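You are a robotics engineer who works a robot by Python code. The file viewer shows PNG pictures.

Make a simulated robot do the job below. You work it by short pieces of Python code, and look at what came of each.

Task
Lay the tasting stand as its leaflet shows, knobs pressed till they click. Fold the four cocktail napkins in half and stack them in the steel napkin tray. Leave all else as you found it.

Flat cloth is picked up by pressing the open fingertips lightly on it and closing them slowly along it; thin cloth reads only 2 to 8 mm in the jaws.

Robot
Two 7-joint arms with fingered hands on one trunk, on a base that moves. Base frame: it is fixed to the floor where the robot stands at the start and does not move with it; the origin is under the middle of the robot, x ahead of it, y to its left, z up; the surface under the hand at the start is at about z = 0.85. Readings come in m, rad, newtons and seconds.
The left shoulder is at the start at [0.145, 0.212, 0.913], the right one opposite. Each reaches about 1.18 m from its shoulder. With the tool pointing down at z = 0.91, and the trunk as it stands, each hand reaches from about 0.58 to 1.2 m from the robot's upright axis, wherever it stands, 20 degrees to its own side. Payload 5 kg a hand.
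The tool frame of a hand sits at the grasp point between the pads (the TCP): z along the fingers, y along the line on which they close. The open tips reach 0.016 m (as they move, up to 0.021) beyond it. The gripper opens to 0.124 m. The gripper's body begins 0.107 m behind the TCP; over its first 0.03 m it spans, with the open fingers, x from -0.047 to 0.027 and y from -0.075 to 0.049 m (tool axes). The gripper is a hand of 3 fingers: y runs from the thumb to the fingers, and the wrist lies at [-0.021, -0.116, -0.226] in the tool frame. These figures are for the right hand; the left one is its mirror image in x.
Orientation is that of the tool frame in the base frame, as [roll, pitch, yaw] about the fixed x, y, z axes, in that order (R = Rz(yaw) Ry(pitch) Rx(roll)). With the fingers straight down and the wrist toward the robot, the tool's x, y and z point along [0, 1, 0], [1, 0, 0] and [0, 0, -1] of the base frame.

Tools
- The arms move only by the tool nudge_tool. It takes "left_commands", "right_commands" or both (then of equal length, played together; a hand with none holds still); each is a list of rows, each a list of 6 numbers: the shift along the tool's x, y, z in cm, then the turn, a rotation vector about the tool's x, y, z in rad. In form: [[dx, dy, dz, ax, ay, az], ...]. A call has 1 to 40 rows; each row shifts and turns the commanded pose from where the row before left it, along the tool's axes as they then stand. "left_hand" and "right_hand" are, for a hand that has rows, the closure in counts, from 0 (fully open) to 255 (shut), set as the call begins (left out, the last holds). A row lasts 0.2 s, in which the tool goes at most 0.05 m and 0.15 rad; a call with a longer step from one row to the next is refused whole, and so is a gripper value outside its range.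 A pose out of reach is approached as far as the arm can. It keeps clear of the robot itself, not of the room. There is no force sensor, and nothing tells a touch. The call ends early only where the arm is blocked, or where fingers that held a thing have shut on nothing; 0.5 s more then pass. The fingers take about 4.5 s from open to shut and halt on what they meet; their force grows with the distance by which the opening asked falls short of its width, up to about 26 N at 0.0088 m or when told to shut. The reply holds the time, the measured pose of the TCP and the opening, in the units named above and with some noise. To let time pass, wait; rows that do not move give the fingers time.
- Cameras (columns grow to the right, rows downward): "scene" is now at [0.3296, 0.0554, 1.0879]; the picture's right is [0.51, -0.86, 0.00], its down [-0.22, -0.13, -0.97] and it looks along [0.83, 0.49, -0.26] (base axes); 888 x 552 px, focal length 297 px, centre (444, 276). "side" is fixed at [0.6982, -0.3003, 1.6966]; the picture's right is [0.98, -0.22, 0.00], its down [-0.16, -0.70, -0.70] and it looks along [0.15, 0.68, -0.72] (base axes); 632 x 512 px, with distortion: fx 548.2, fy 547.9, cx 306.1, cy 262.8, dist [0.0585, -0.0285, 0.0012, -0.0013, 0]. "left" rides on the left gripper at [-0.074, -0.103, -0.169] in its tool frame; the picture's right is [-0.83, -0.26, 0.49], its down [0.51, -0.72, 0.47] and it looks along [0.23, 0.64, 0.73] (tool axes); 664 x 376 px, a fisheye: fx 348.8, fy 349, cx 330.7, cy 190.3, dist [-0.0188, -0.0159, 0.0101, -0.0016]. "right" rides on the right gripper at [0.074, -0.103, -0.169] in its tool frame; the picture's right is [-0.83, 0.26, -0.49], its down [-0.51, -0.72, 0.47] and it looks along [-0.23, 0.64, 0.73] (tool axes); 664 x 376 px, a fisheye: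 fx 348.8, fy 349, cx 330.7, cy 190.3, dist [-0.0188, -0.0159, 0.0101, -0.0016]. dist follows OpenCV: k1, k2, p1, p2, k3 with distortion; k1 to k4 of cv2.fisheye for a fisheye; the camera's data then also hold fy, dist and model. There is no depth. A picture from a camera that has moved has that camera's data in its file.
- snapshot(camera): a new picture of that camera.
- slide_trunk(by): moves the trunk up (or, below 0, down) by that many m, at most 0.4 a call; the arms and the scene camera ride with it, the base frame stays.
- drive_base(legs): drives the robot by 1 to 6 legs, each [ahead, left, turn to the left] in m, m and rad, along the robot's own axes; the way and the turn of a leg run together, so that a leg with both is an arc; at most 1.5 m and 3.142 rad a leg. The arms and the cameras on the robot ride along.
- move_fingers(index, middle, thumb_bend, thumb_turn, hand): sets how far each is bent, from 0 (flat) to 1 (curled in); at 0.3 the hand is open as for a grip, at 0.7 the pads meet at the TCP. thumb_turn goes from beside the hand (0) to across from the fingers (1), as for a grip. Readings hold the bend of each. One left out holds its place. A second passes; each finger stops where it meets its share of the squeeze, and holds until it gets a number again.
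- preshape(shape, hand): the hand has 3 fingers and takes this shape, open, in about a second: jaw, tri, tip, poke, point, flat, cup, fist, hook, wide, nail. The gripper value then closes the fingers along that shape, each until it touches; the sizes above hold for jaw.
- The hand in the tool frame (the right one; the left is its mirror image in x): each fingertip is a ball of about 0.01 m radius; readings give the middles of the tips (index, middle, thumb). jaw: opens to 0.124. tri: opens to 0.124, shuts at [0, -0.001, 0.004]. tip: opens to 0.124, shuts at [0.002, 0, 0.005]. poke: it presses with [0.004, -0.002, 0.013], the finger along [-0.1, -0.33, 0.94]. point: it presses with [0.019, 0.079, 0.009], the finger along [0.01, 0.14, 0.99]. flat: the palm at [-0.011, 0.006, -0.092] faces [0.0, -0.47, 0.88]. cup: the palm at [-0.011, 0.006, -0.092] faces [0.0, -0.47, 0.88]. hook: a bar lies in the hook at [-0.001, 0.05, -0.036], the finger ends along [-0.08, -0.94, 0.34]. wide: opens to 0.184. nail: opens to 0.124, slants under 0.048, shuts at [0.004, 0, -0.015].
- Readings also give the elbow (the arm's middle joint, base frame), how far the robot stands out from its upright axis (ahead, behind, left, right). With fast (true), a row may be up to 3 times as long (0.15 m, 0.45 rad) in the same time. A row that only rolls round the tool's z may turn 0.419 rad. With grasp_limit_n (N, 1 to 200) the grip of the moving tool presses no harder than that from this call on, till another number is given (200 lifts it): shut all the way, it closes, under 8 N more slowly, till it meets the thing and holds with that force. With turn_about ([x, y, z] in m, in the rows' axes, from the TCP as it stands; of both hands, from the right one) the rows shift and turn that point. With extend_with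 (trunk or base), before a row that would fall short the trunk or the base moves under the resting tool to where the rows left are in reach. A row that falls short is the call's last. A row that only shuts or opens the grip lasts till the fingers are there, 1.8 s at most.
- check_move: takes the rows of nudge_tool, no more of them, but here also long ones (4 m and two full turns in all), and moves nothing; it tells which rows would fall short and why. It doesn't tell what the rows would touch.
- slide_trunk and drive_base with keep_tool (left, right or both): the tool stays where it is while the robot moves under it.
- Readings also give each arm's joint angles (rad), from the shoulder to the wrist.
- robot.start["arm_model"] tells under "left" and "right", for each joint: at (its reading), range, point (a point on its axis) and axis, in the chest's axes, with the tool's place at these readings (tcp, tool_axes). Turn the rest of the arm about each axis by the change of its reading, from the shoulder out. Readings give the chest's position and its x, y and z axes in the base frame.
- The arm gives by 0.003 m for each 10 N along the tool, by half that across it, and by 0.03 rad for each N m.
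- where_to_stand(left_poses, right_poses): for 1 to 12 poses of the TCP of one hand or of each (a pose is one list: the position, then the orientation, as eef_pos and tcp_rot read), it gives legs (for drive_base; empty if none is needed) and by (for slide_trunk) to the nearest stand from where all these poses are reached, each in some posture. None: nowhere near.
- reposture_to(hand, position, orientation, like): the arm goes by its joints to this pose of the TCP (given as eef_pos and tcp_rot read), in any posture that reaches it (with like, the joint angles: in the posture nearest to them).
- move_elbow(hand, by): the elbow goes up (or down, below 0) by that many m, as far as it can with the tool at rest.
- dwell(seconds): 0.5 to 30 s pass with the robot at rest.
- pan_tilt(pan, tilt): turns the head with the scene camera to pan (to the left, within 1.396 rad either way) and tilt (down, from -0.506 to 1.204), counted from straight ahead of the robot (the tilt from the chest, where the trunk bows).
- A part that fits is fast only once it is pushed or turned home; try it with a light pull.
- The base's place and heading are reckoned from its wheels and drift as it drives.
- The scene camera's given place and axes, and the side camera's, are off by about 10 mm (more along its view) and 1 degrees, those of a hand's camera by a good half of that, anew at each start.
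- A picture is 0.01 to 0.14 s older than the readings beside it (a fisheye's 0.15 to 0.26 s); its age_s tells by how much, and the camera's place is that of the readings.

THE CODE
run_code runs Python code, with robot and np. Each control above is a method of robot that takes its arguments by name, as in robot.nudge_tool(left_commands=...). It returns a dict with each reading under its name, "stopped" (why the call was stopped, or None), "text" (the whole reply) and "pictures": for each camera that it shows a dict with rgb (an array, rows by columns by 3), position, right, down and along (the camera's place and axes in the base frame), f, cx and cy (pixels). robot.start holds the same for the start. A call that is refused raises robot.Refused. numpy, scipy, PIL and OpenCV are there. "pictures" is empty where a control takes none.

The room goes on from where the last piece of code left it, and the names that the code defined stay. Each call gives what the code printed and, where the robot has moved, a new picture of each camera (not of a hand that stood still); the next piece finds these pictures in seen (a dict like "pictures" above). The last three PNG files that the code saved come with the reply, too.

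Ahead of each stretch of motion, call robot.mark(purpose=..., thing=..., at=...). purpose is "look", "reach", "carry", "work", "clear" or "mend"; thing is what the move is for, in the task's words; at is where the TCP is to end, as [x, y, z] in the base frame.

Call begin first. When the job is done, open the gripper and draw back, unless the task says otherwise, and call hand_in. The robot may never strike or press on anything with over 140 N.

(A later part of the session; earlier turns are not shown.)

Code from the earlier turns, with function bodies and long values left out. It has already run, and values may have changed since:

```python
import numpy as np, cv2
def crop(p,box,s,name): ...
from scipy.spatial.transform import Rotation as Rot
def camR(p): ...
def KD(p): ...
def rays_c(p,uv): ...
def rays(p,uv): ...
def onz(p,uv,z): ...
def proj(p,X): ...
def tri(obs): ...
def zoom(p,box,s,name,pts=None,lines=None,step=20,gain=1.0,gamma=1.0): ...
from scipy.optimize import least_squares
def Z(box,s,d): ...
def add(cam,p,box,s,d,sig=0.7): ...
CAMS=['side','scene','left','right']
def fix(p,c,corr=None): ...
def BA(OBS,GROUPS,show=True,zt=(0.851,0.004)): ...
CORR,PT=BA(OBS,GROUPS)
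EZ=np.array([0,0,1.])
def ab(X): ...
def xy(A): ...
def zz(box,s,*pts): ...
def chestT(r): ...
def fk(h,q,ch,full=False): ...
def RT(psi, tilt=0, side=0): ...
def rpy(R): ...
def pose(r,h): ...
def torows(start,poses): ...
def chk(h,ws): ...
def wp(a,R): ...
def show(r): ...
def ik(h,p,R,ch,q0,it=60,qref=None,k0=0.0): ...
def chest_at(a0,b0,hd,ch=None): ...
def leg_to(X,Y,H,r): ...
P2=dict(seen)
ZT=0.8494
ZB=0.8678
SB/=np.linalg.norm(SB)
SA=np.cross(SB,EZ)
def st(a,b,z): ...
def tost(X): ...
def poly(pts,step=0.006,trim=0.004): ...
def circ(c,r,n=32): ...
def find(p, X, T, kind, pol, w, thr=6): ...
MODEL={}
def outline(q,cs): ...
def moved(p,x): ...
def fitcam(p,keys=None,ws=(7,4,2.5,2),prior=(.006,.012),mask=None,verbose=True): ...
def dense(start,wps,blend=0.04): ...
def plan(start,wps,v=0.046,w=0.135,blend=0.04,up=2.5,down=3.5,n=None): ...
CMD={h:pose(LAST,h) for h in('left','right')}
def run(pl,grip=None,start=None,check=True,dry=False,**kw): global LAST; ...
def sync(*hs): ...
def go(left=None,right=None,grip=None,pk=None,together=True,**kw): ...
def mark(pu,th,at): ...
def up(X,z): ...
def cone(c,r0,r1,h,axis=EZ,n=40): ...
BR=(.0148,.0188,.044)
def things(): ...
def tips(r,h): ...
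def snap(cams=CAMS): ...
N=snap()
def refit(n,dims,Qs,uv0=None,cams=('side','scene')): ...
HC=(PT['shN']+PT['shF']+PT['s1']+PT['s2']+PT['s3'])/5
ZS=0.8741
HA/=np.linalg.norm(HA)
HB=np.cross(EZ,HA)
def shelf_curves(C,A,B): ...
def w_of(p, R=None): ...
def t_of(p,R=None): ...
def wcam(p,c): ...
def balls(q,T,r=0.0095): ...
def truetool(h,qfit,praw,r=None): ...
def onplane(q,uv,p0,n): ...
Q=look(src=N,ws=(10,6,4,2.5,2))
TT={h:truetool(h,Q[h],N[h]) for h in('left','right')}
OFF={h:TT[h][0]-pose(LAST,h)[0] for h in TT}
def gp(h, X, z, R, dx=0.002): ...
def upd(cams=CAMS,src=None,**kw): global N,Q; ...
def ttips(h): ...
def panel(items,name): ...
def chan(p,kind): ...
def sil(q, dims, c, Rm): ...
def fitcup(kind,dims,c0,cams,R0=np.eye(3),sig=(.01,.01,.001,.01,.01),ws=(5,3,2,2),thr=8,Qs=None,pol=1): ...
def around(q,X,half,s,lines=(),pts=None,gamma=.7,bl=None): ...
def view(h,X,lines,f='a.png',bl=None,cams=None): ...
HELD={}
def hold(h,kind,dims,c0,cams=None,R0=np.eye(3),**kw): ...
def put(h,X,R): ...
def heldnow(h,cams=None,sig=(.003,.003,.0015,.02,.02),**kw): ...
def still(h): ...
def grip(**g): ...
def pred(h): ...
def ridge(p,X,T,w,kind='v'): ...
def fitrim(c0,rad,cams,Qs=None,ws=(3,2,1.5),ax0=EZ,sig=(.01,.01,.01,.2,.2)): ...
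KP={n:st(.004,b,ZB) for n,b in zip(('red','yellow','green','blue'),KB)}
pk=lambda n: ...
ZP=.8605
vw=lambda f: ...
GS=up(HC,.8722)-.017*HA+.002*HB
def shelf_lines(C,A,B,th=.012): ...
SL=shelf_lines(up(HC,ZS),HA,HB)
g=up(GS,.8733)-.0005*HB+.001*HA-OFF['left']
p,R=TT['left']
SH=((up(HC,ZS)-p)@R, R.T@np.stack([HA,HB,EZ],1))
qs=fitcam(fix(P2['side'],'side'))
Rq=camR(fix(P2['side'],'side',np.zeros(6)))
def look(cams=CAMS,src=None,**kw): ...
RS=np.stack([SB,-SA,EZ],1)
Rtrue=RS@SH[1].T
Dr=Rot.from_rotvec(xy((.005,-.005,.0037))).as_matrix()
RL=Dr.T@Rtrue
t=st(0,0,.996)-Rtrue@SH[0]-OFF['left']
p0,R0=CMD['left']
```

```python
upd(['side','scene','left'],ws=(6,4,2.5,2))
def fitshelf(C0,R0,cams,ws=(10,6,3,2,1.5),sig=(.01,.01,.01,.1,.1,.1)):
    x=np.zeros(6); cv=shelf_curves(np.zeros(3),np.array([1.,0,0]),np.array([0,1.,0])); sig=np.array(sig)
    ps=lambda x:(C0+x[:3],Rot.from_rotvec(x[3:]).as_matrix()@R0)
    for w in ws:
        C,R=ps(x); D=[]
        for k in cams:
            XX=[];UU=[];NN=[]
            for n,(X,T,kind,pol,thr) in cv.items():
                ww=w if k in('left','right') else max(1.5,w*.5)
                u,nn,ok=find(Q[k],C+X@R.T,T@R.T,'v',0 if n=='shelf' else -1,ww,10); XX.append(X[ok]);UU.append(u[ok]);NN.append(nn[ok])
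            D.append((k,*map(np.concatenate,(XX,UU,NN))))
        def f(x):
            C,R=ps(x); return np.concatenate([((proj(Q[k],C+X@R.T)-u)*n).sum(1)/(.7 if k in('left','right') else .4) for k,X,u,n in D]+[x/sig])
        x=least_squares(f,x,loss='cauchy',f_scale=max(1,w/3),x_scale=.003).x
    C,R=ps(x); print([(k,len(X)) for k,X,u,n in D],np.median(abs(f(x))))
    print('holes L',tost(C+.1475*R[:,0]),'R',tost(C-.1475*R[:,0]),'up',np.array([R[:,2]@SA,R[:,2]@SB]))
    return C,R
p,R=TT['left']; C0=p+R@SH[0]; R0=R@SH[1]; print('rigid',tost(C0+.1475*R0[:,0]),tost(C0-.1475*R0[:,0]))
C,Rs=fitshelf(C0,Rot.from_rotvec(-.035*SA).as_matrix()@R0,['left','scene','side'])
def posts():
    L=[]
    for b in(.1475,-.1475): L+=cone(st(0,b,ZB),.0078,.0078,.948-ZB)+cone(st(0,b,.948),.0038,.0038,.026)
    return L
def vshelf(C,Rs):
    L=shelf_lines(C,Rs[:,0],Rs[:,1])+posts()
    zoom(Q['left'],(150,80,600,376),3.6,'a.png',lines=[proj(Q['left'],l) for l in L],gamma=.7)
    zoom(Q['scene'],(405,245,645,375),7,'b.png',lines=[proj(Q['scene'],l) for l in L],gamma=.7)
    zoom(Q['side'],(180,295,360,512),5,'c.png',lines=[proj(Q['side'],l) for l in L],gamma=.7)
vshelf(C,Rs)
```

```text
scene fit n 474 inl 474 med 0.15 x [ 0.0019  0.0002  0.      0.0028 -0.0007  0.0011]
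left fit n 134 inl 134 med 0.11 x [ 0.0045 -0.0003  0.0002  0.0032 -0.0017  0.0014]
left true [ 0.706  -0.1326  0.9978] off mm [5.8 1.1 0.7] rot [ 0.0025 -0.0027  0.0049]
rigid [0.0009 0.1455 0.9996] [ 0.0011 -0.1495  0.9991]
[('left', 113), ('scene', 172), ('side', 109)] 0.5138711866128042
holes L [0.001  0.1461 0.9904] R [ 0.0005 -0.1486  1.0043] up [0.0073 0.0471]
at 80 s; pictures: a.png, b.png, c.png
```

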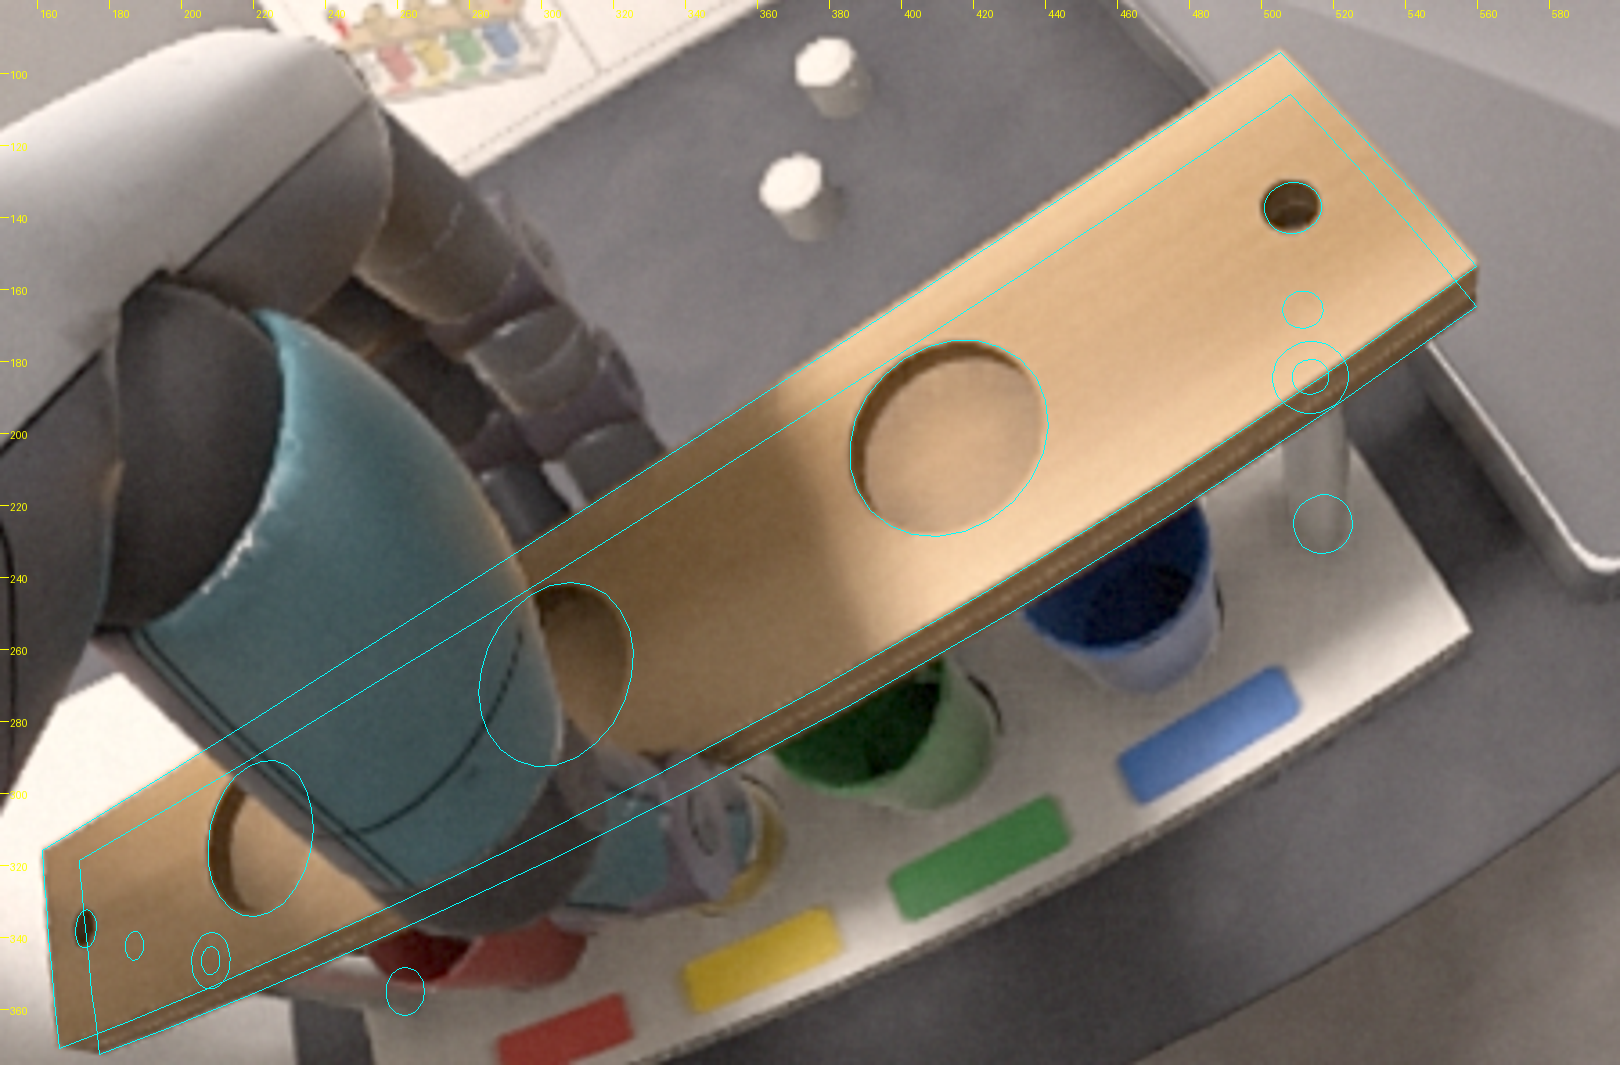

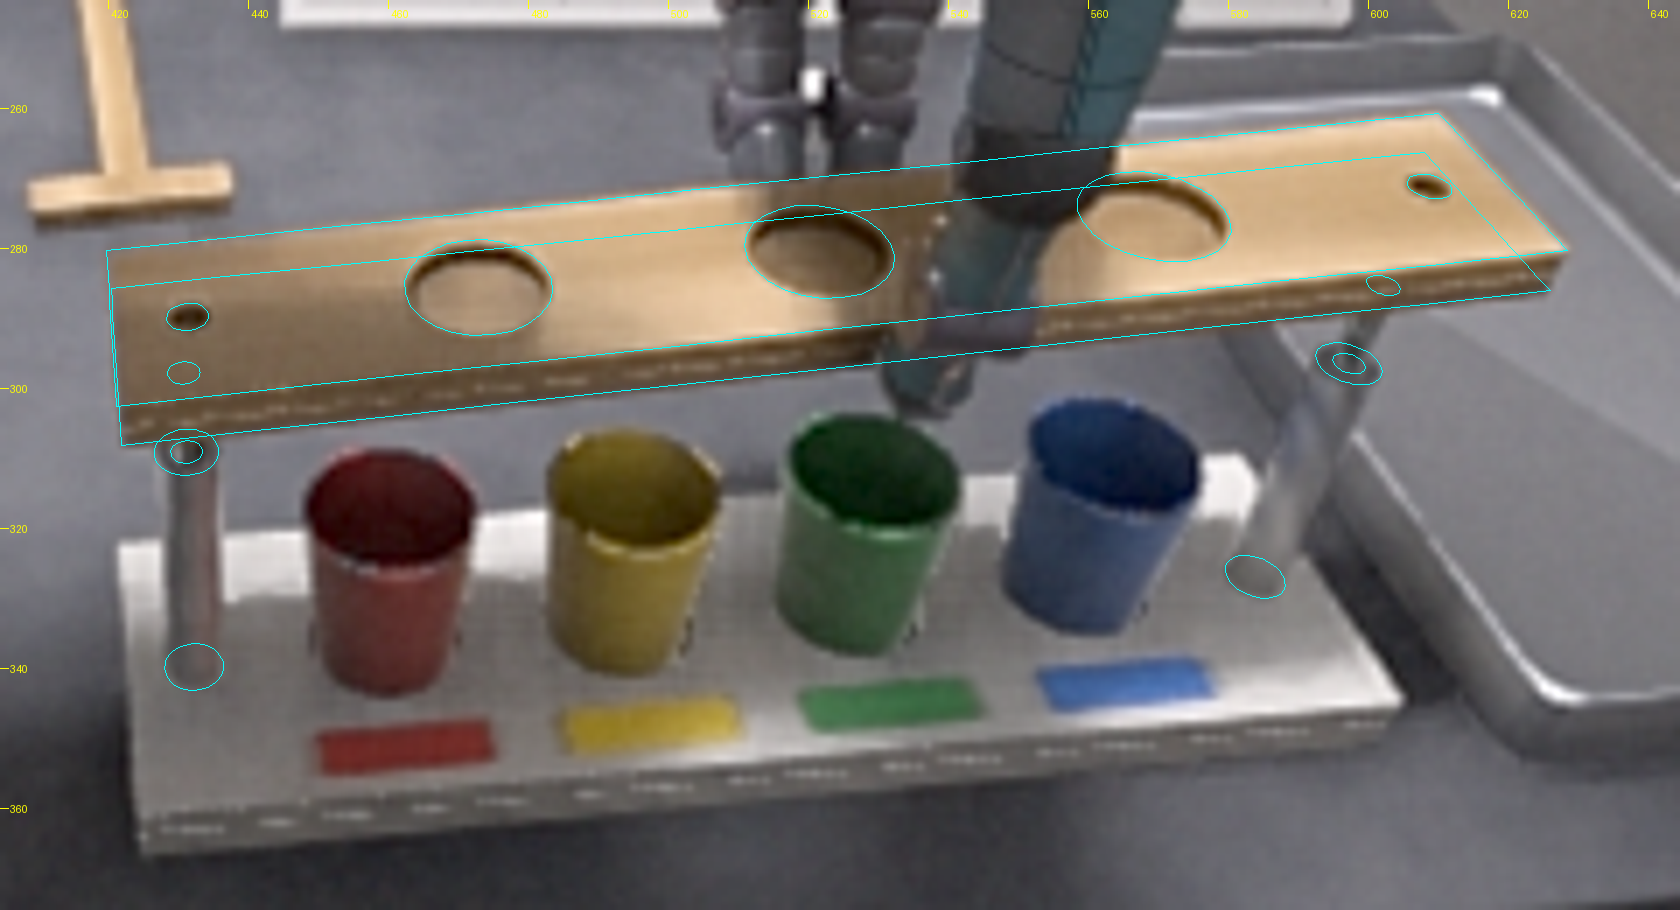

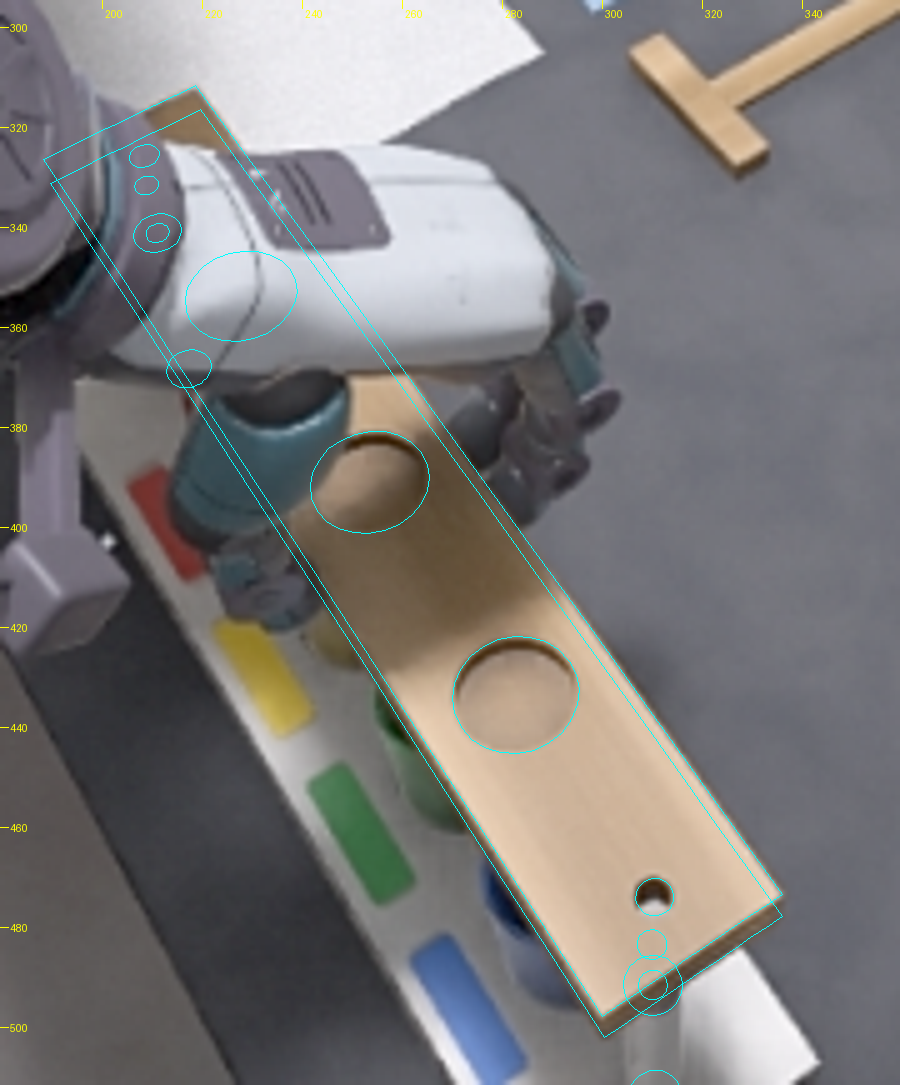

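```python
def shelf_to(C,Rs,Ct):
    D=RS@Rs.T; p0,R0=CMD['left']; pt=TT['left'][0]
    return p0+(Ct+D@(pt-C))-pt, D@R0, D
Ct=st(.0002,.0003,.9905)
t,RL,D=shelf_to(C,Rs,Ct); print(ab(t-CMD['left'][0]))
mark('carry','wooden shelf',t)
r=go(left=[(t,RL)],pk=dict(v=.004,w=.025,up=1,down=1.5))
upd(['side','scene','left'],ws=(6,4,2.5,2))
C,Rs=fitshelf(Ct,RS,['left','scene','side'],ws=(5,3,2,1.5))
vshelf(C,Rs)
```

```text
[-0.0006  0.0015 -0.0076]
left n 4 t 81.1 at [ 0.6995 -0.1325  0.9895] err mm [ 1.  -2.4  1.2] rot [-0.001  0.004  0.005] gap 0.0456 elbow [0.74 0.27 1.34] q [-0.541, 2.52, 1.159, 2.171, 1.293, -1.609, 2.091]
scene fit n 472 inl 470 med 0.17 x [ 0.0015 -0.0002 -0.0001  0.0031 -0.0013  0.0009]
left fit n 132 inl 130 med 0.13 x [ 0.0048 -0.001  -0.0003  0.0023 -0.0019  0.0009]
left true [ 0.7054 -0.1323  0.9896] off mm [5.9 0.2 0.1] rot [ 0.0015 -0.0026  0.0044]
[('left', 106), ('scene', 162), ('side', 116)] 0.5334924554592693
holes L [-0.0006  0.1464  0.9892] R [ 0.0008 -0.1485  0.9909] up [-0.0051  0.006 ]
at 81 s; pictures: scene, left, side, a.png, b.png, c.png
```

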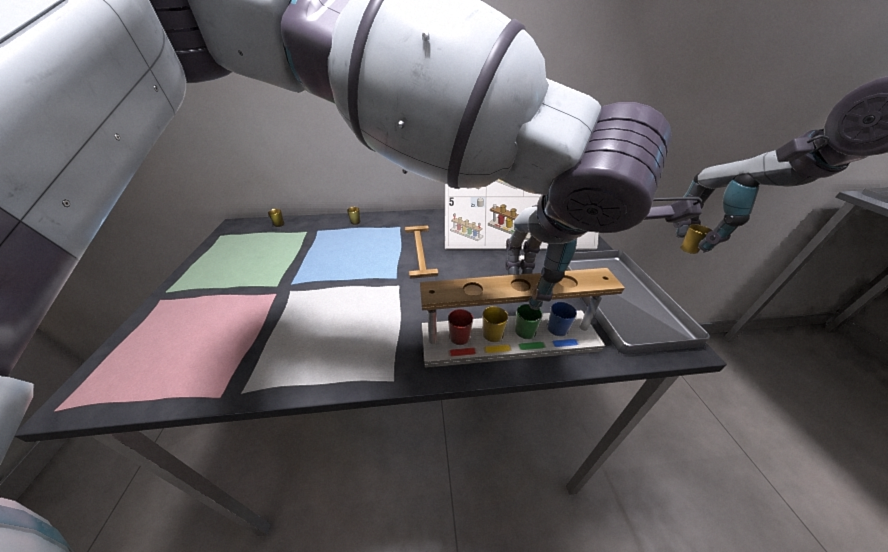

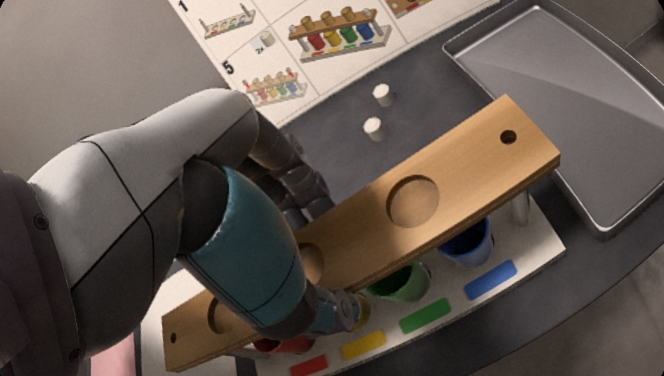

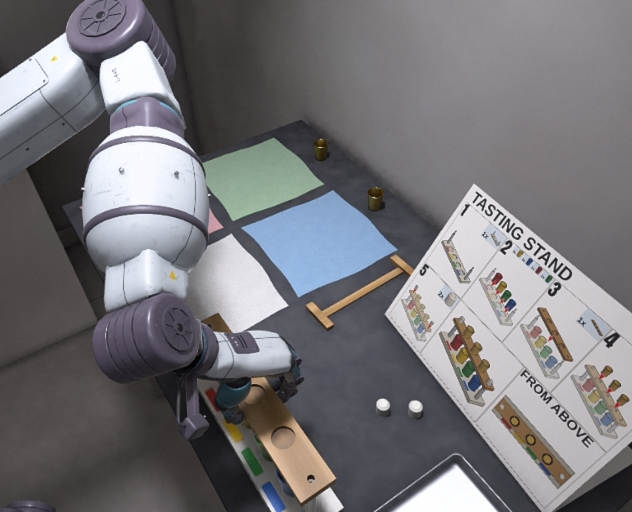

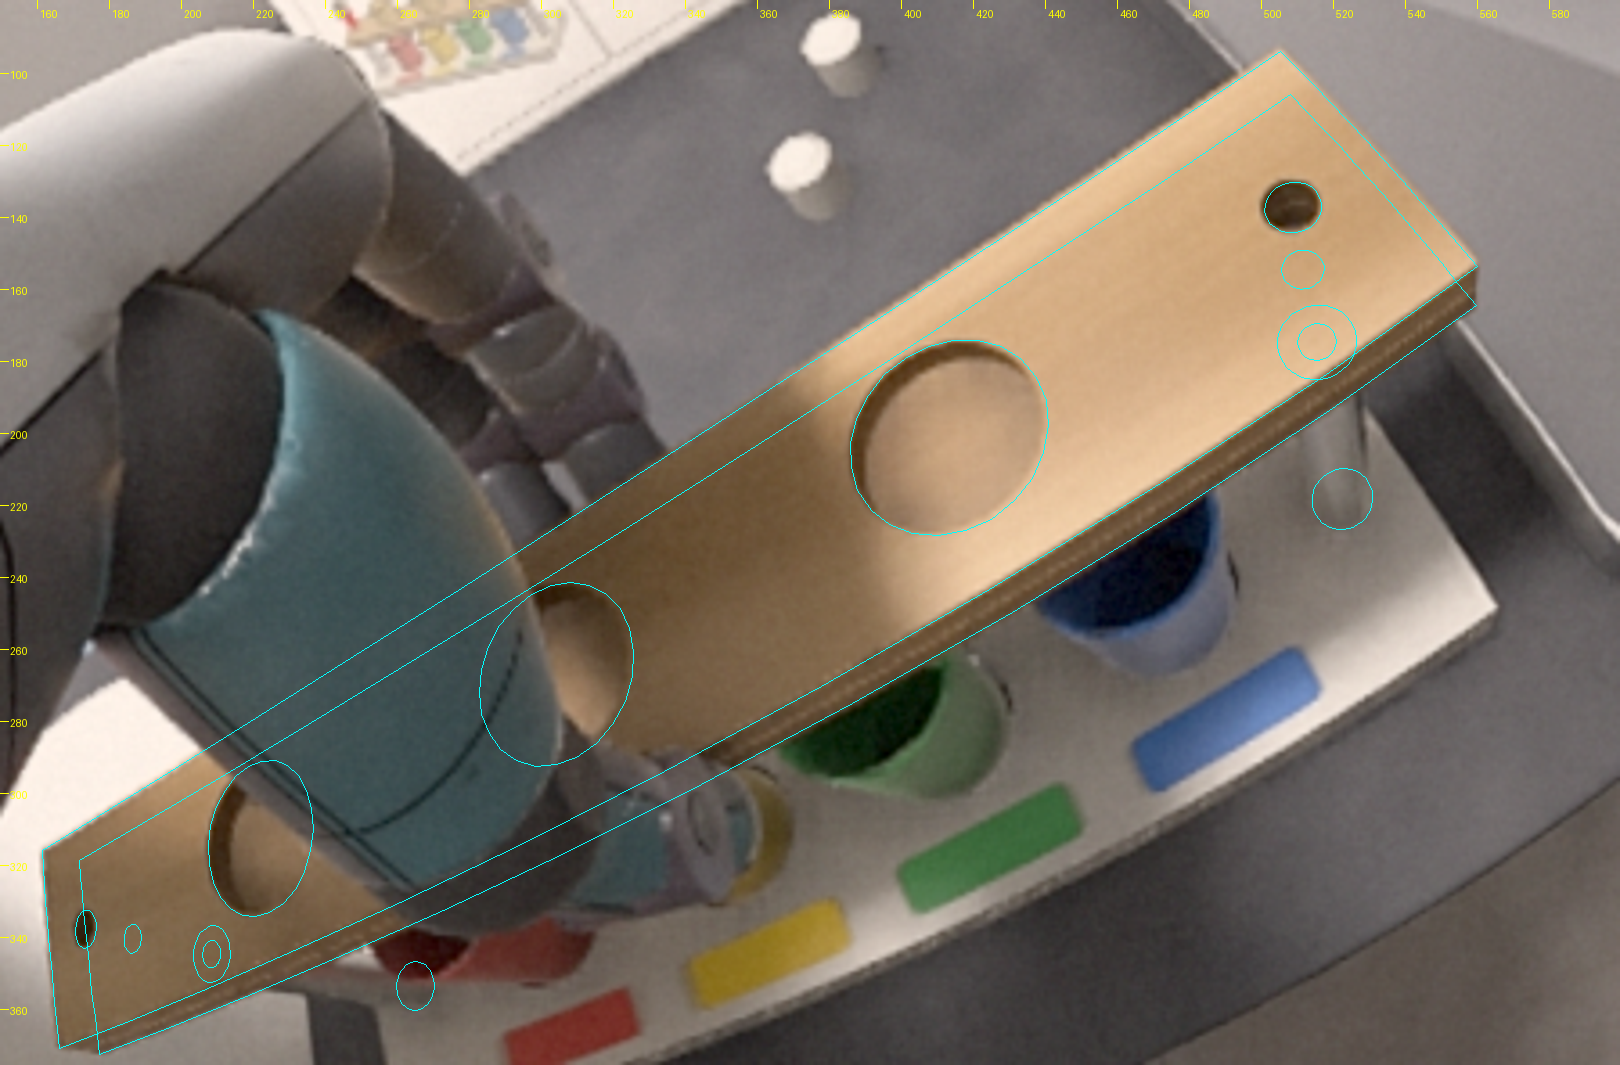

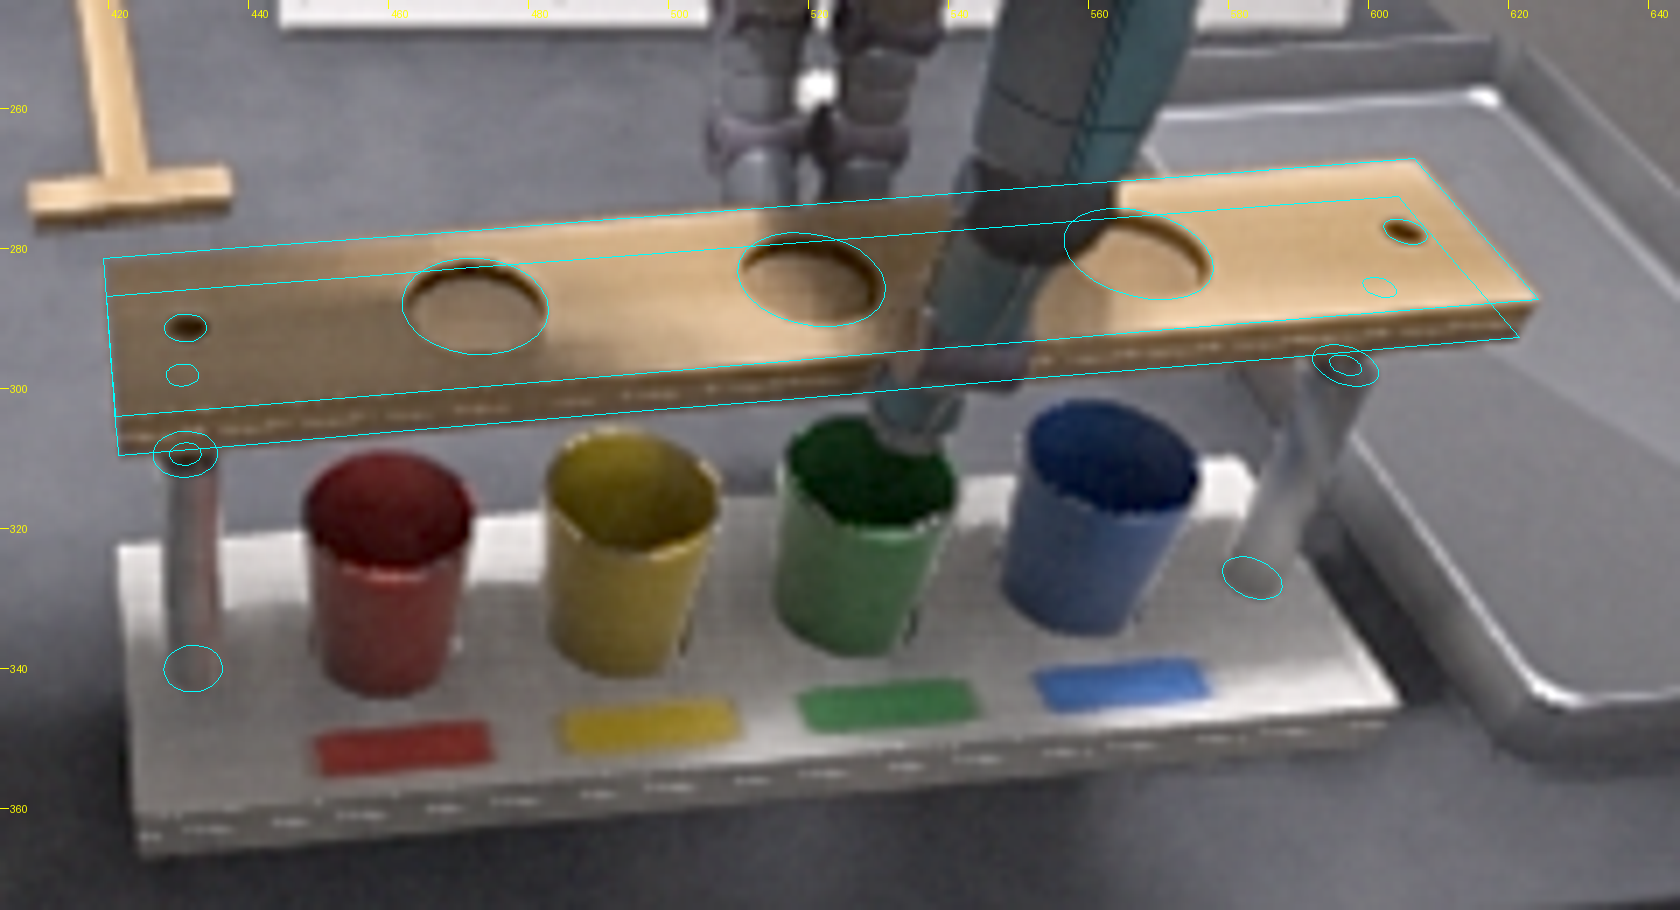

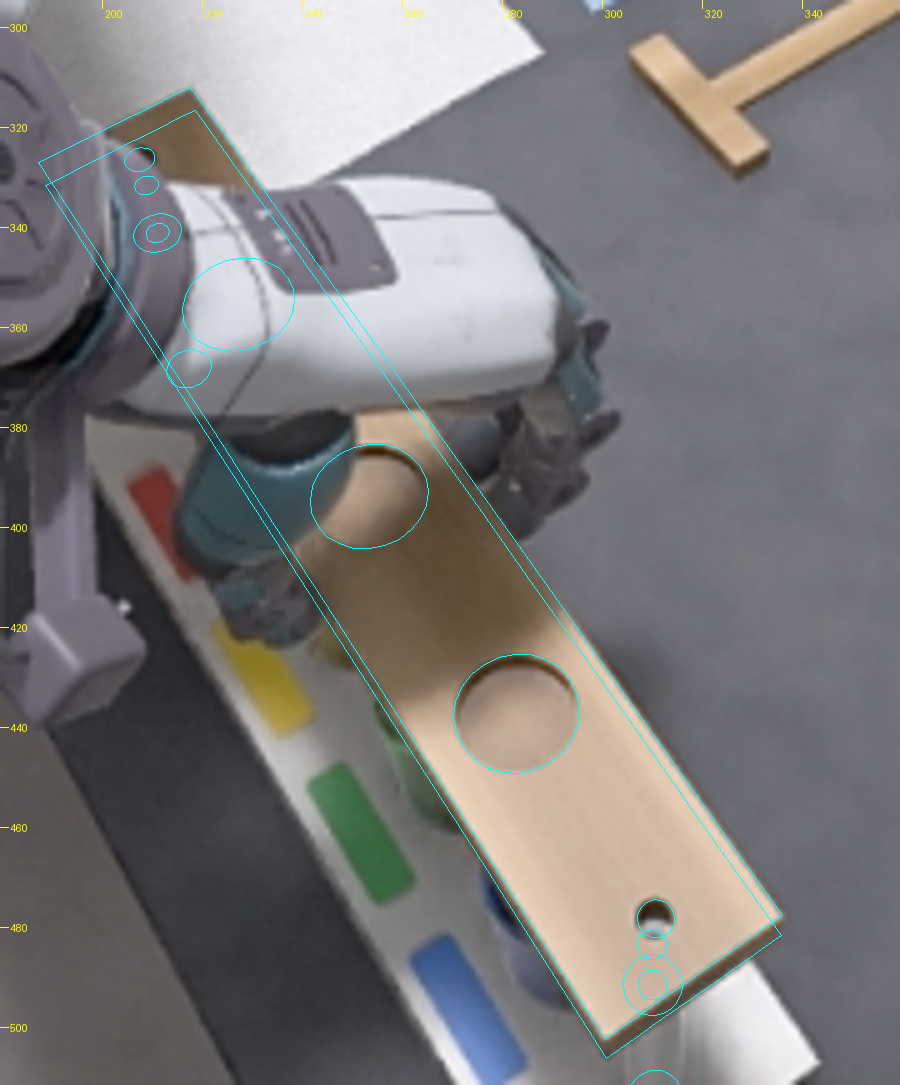

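```python
Ct=st(.0002,.0003,.988)
t,RL,D=shelf_to(C,Rs,Ct); print(ab(t-CMD['left'][0]))
mark('carry','wooden shelf',t+[0,0,-.028])
r=go(left=[(t,RL),(t+[0,0,-.013],RL)],pk=dict(v=.004,w=.025,up=1,down=1.5,blend=.001))
upd(['side','scene','left'],ws=(6,4,2.5,2))
C,Rs=fitshelf(Ct+[0,0,-.013],RS,['left','scene','side'],ws=(8,5,3,2,1.5))
zoom(Q['left'],(150,80,600,376),3.6,'a.png',gamma=.7)
zoom(Q['scene'],(405,245,645,375),7,'b.png',gamma=.7)
```

```text
[-0.      0.0014 -0.0021]
left n 6 t 82.7 at [ 0.6993 -0.1309  0.9746] err mm [ 0.9 -2.2  1.4] rot [0.    0.007 0.002] gap 0.0456 elbow [0.74 0.27 1.34] q [-0.557, 2.522, 1.141, 2.173, 1.278, -1.593, 2.093]
scene fit n 463 inl 461 med 0.16 x [ 0.0017  0.     -0.      0.0029 -0.001   0.0009]
left fit n 124 inl 124 med 0.12 x [ 0.004  -0.0002 -0.      0.0024 -0.006   0.0009]
left true [ 0.7054 -0.13    0.9752] off mm [6.1 0.9 0.6] rot [ 0.0002 -0.0065  0.0044]
[('left', 84), ('scene', 159), ('side', 118)] 0.4876937418526146
holes L [0.0005 0.1481 0.9761] R [ 0.0002 -0.1469  0.9749] up [ 0.0066 -0.0041]
at 83 s; pictures: scene, left, side, a.png, b.png
```

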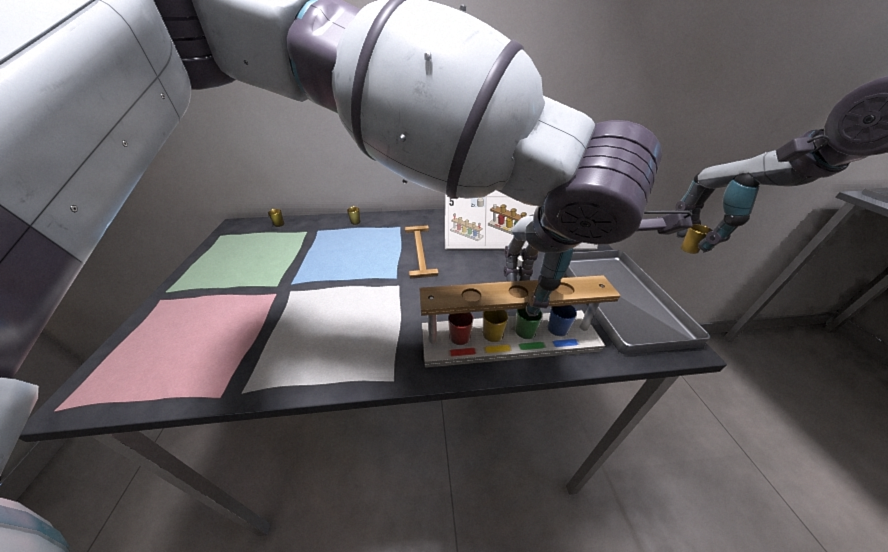

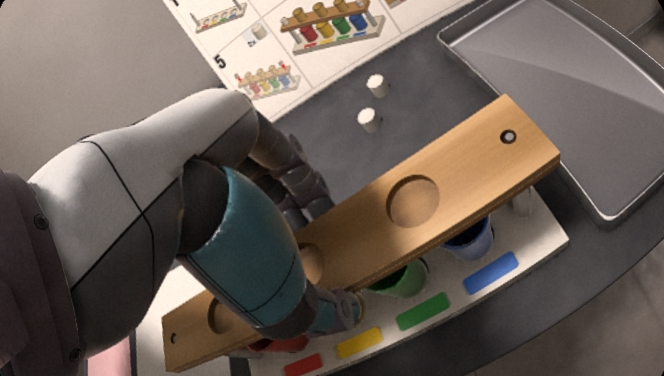

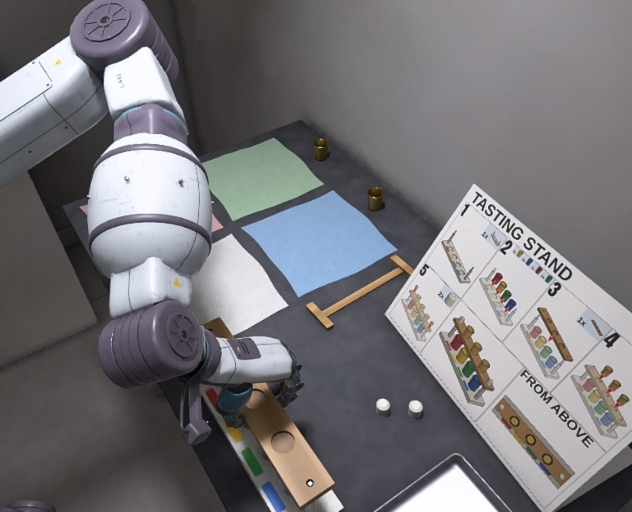

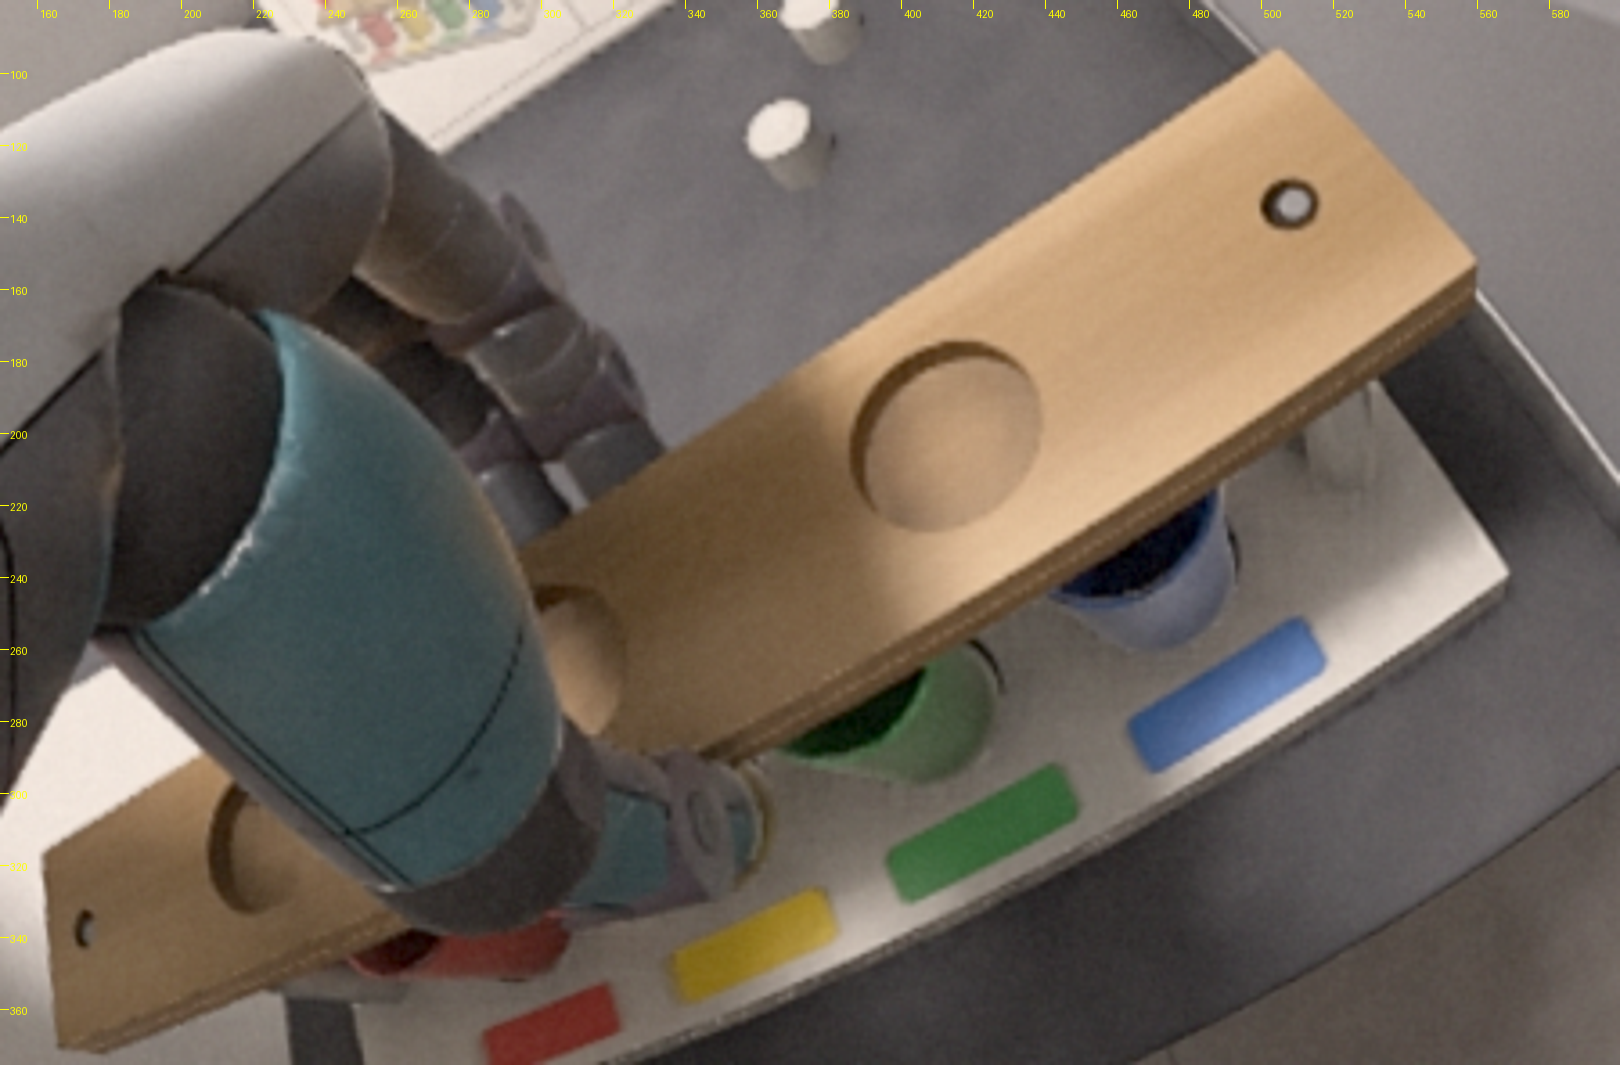

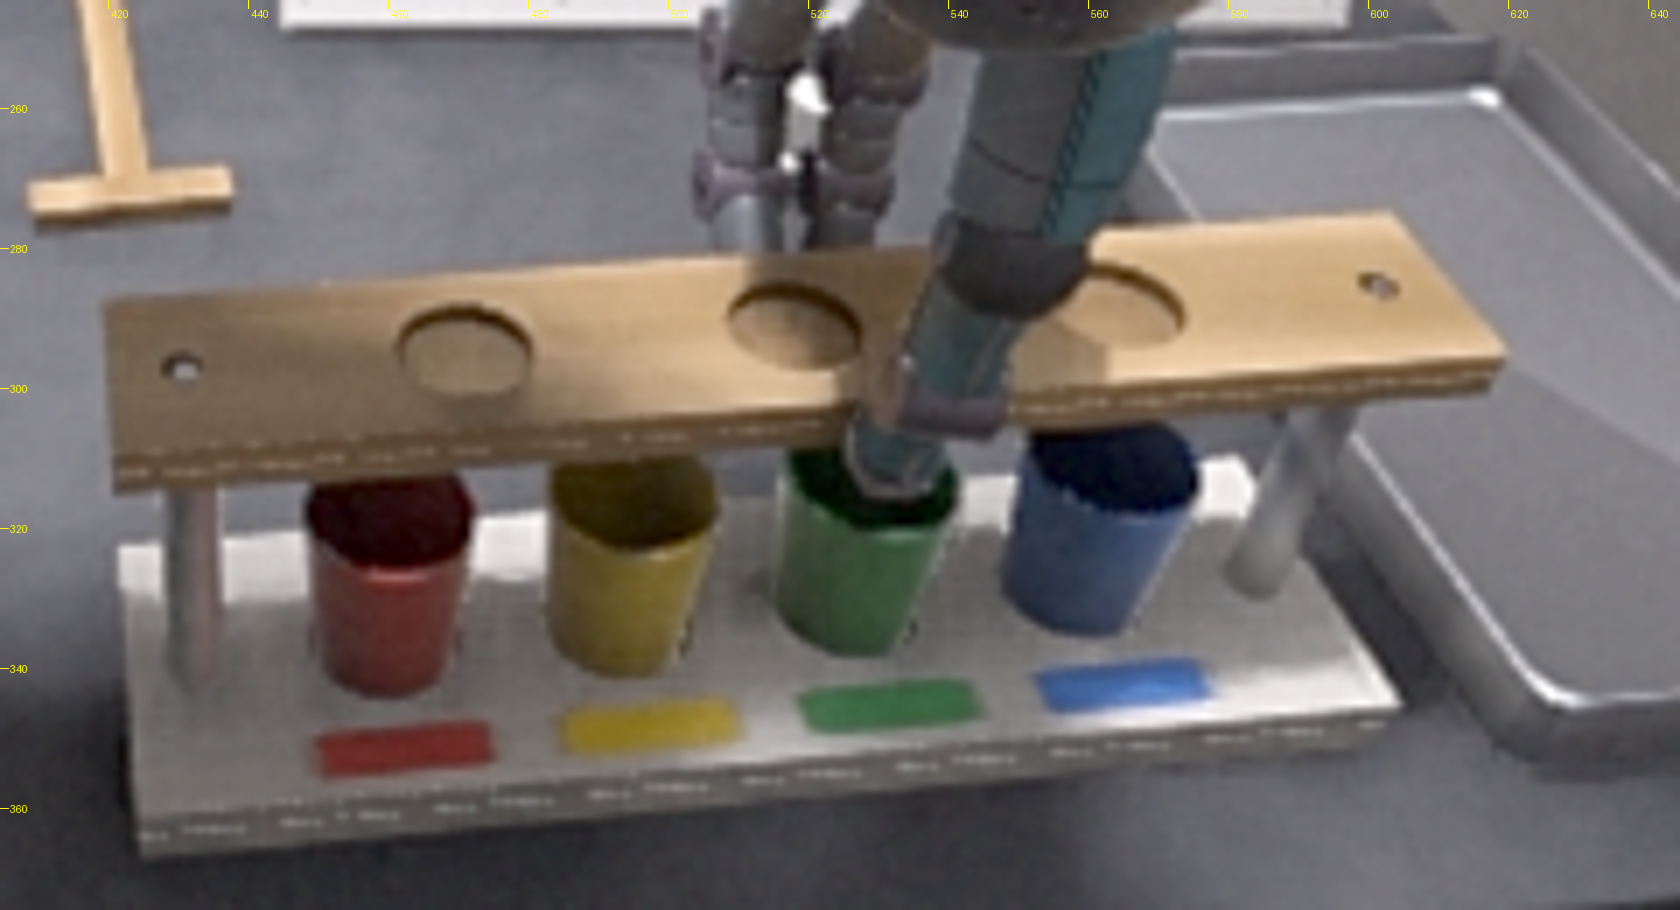

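```python
t=CMD['left'][0]+[0,0,-.0165]
mark('carry','wooden shelf',t)
r=go(left=[(t,CMD['left'][1])],pk=dict(v=.006,up=1,down=2))
upd(['side','scene','left'],ws=(6,4,2.5,2))
C,Rs=fitshelf(st(0,0,.960),RS,['left','scene','side'],ws=(5,3,2,1.5))
assert abs(C[2]-.960)<.003
mark('clear','wooden shelf',t+[0,0,.05])
r=grip(left=112)
sync()
# brass cup in the right hand, from the three fingertips and the table it stood on
HELD['right']=('brass',BR,np.array([-.0018,-.001,.0335]),np.diag([1.,-1,-1]))
SP=[st(0,b,.960) for b in(.0802,0,-.0802)]
RL=RT(-48); OFF['left']=xy((.005,.008,-.002)); g=gp('left',PT['br2'],.882,RL)
RR=RT(3); OFF['right']=xy((.003,-.0015,-.003)); t=put('right',up(SP[2],.972),RR)
mark('carry','brass cup',t)
pl=plan(CMD['left'],[(up(CMD['left'][0],1.03),CMD['left'][1],.04),(xy((1.15,.235,1.0)),RL,.06),(g+[0,0,.042],RL)])
pr=plan(CMD['right'],[(xy((.72,-.27,1.05)),RR,.05),(t+[0,0,.025],RR,.015),(t,RR)])
pr=[CMD['right']]*(len(pl)-len(pr))+pr
r=run({'left':pl,'right':pr},grip={'left':138})
```

```text
left n 5 t 83.9 at [ 0.6996 -0.1312  0.9608] err mm [ 1.2 -2.5  4.1] rot [0.    0.005 0.003] gap 0.0456 elbow [0.74 0.27 1.33] q [-0.572, 2.529, 1.124, 2.173, 1.255, -1.581, 2.108]
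scene fit n 466 inl 462 med 0.17 x [ 0.0018  0.     -0.0001  0.0029 -0.0011  0.0009]
left fit n 119 inl 118 med 0.16 x [ 0.0031 -0.0006 -0.0011  0.0042 -0.0099  0.0002]
left true [ 0.7054 -0.1304  0.9609] off mm [5.8 0.8 0.1] rot [ 0.0006 -0.0107  0.0037]
[('left', 101), ('scene', 155), ('side', 109)] 0.4220851421564904
holes L [0.0004 0.1479 0.9617] R [ 0.0001 -0.1471  0.9616] up [-0.0058 -0.0004]
left n 1 t 85.5 at [ 0.6988 -0.1311  0.9581] err mm [ 0.4 -2.4  1.4] rot [0.002 0.007 0.001] gap 0.0692 elbow [0.75 0.27 1.33] q [-0.574, 2.531, 1.121, 2.175, 1.253, -1.58, 2.112]
left [[-0.0084, 0.0438, 0.0052], [0.0143, 0.0449, 0.0045], [0.0, -0.0462, 0.0038]]
left n 19 t 89.8 at [1.2069 0.2379 0.9276] err mm [-1.3  1.7  1.6] rot [ 0.001 -0.002  0.004] gap 0.056 elbow [0.73 0.48 1.2 ] q [-0.82, 2.042, 1.18, 0.934, 2.107, -0.876, -0.576]
right n 19 t 89.8 at [ 0.7044 -0.1915  1.0089] err mm [-0.4 -0.   0.4] rot [ 0.004  0.004 -0.002] gap 0.0238 elbow [ 0.26 -0.51  1.22] q [2.248, 0.613, -1.559, 2.009, 1.227, -1.147, 0.853]
at 90 s; pictures: scene, right, left, side
```

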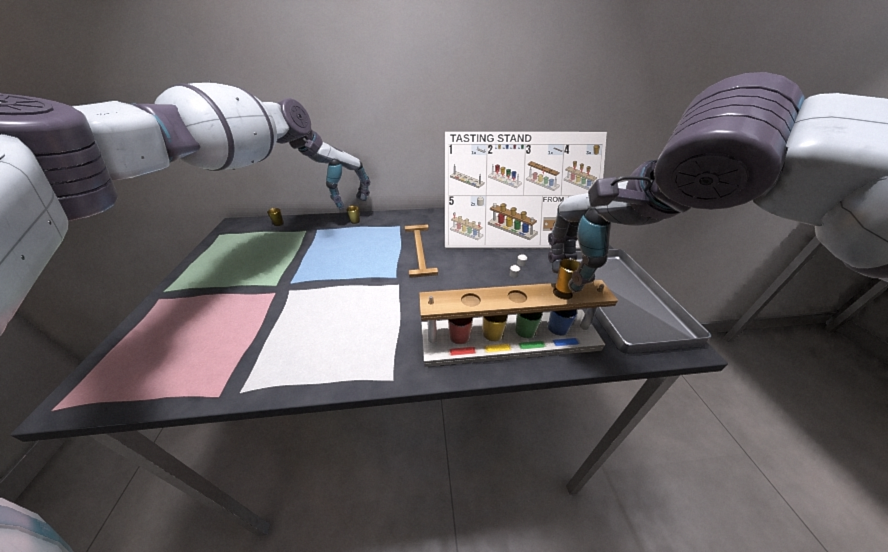

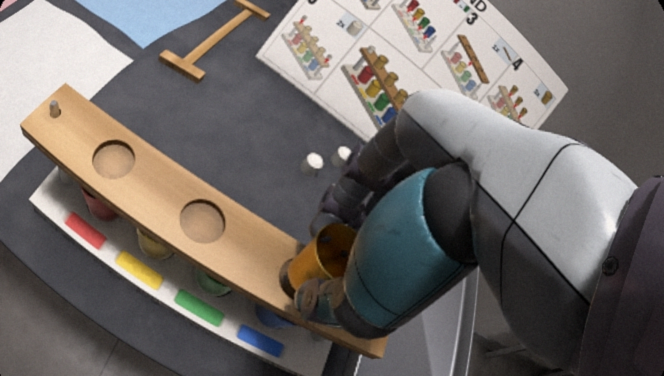

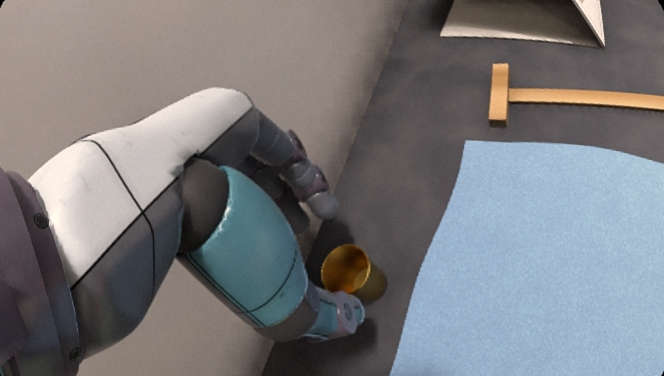

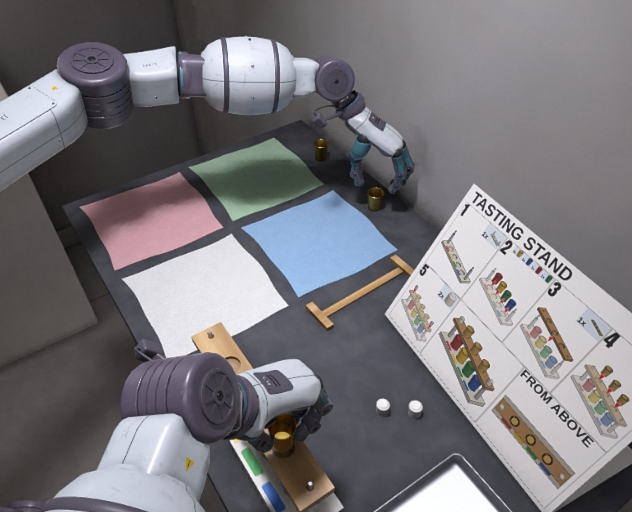

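```python
upd(ws=(8,5,3,2))
C,Rs=fitshelf(st(0,0,.9615),RS,['right','scene','side'],ws=(5,3,2,1.5))
ZSH=.9613; CS=up(C,ZSH); A_=up(Rs[:,0],0); A_/=np.linalg.norm(A_); B_=np.cross(EZ,A_)
cv=shelf_curves(CS,A_,B_); cv['shelf']=cv['shelf'][:3]+(0,10)
for k in('shelf','sp1','sp2'): MODEL[k]=cv[k]
SP=[CS+s*A_ for s in(.0802,0,-.0802)]; print([tost(s) for s in SP])
upd(src=N,ws=(8,5,3,2))
spk=lambda i:cone(SP[i],.0166,.0166,0)[:1]
c,Rm=pred('right'); print('pred',tost(c),'to pocket',tost(SP[2])-tost(c))
V=(('right',55,6),('scene',22,13),('side',26,11))
view('right',c+[0,0,.015],cone(c,*BR,axis=Rm[:,2])+spk(2),cams=V)
view('right',c+[0,0,.015],[],f='b.png',cams=V)
view('left',up(PT['br2'],.89),cone(up(PT['br2'],ZT),*BR),f='c.png',bl=ttips('left'),cams=(('left',80,4),('scene',26,11),('side',36,8)))
```

```text
scene fit n 493 inl 491 med 0.18 x [ 0.0025 -0.0002 -0.0001  0.0029 -0.0006  0.0009]
left fit n 31 inl 31 med 0.08 x [ 0.0028  0.0029 -0.0002  0.0103  0.0046 -0.0002]
right fit n 201 inl 201 med 0.24 x [ 0.0046 -0.0031 -0.0015  0.0004  0.0057 -0.0001]
left true [1.2104 0.2458 0.927 ] off mm [ 3.5  7.9 -0.6] rot [0.0112 0.0008 0.0033]
right true [ 0.7083 -0.1932  1.0067] off mm [ 3.9 -1.7 -2.2] rot [0.0023 0.0053 0.0034]
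[('right', 152), ('scene', 190), ('side', 85)] 0.35522939168759526
holes L [0.0012 0.1477 0.9616] R [ 0.0001 -0.1473  0.9614] up [-0.0091 -0.0007]
[array([0.001 , 0.0804, 0.9613]), array([0.0007, 0.0002, 0.9613]), array([ 0.0004, -0.08  ,  0.9613])]
scene fit n 646 inl 643 med 0.2 x [ 0.0027 -0.0004 -0.0001  0.0031 -0.0003  0.0012]
left fit n 31 inl 31 med 0.08 x [ 0.0028  0.0029 -0.0002  0.0103  0.0046 -0.0002]
right fit n 336 inl 336 med 0.23 x [ 0.0046 -0.0035 -0.0021  0.0014  0.0053  0.0004]
left true [1.2104 0.2458 0.927 ] off mm [ 3.5  7.9 -0.6] rot [0.0112 0.0008 0.0033]
right true [ 0.7083 -0.1934  1.0061] off mm [ 3.9 -1.9 -2.8] rot [0.0031 0.0045 0.0039]
pred [ 0.0002 -0.0804  0.9726] to pocket [ 0.0001  0.0003 -0.0113]
at 90 s; pictures: a.png, b.png, c.png
```

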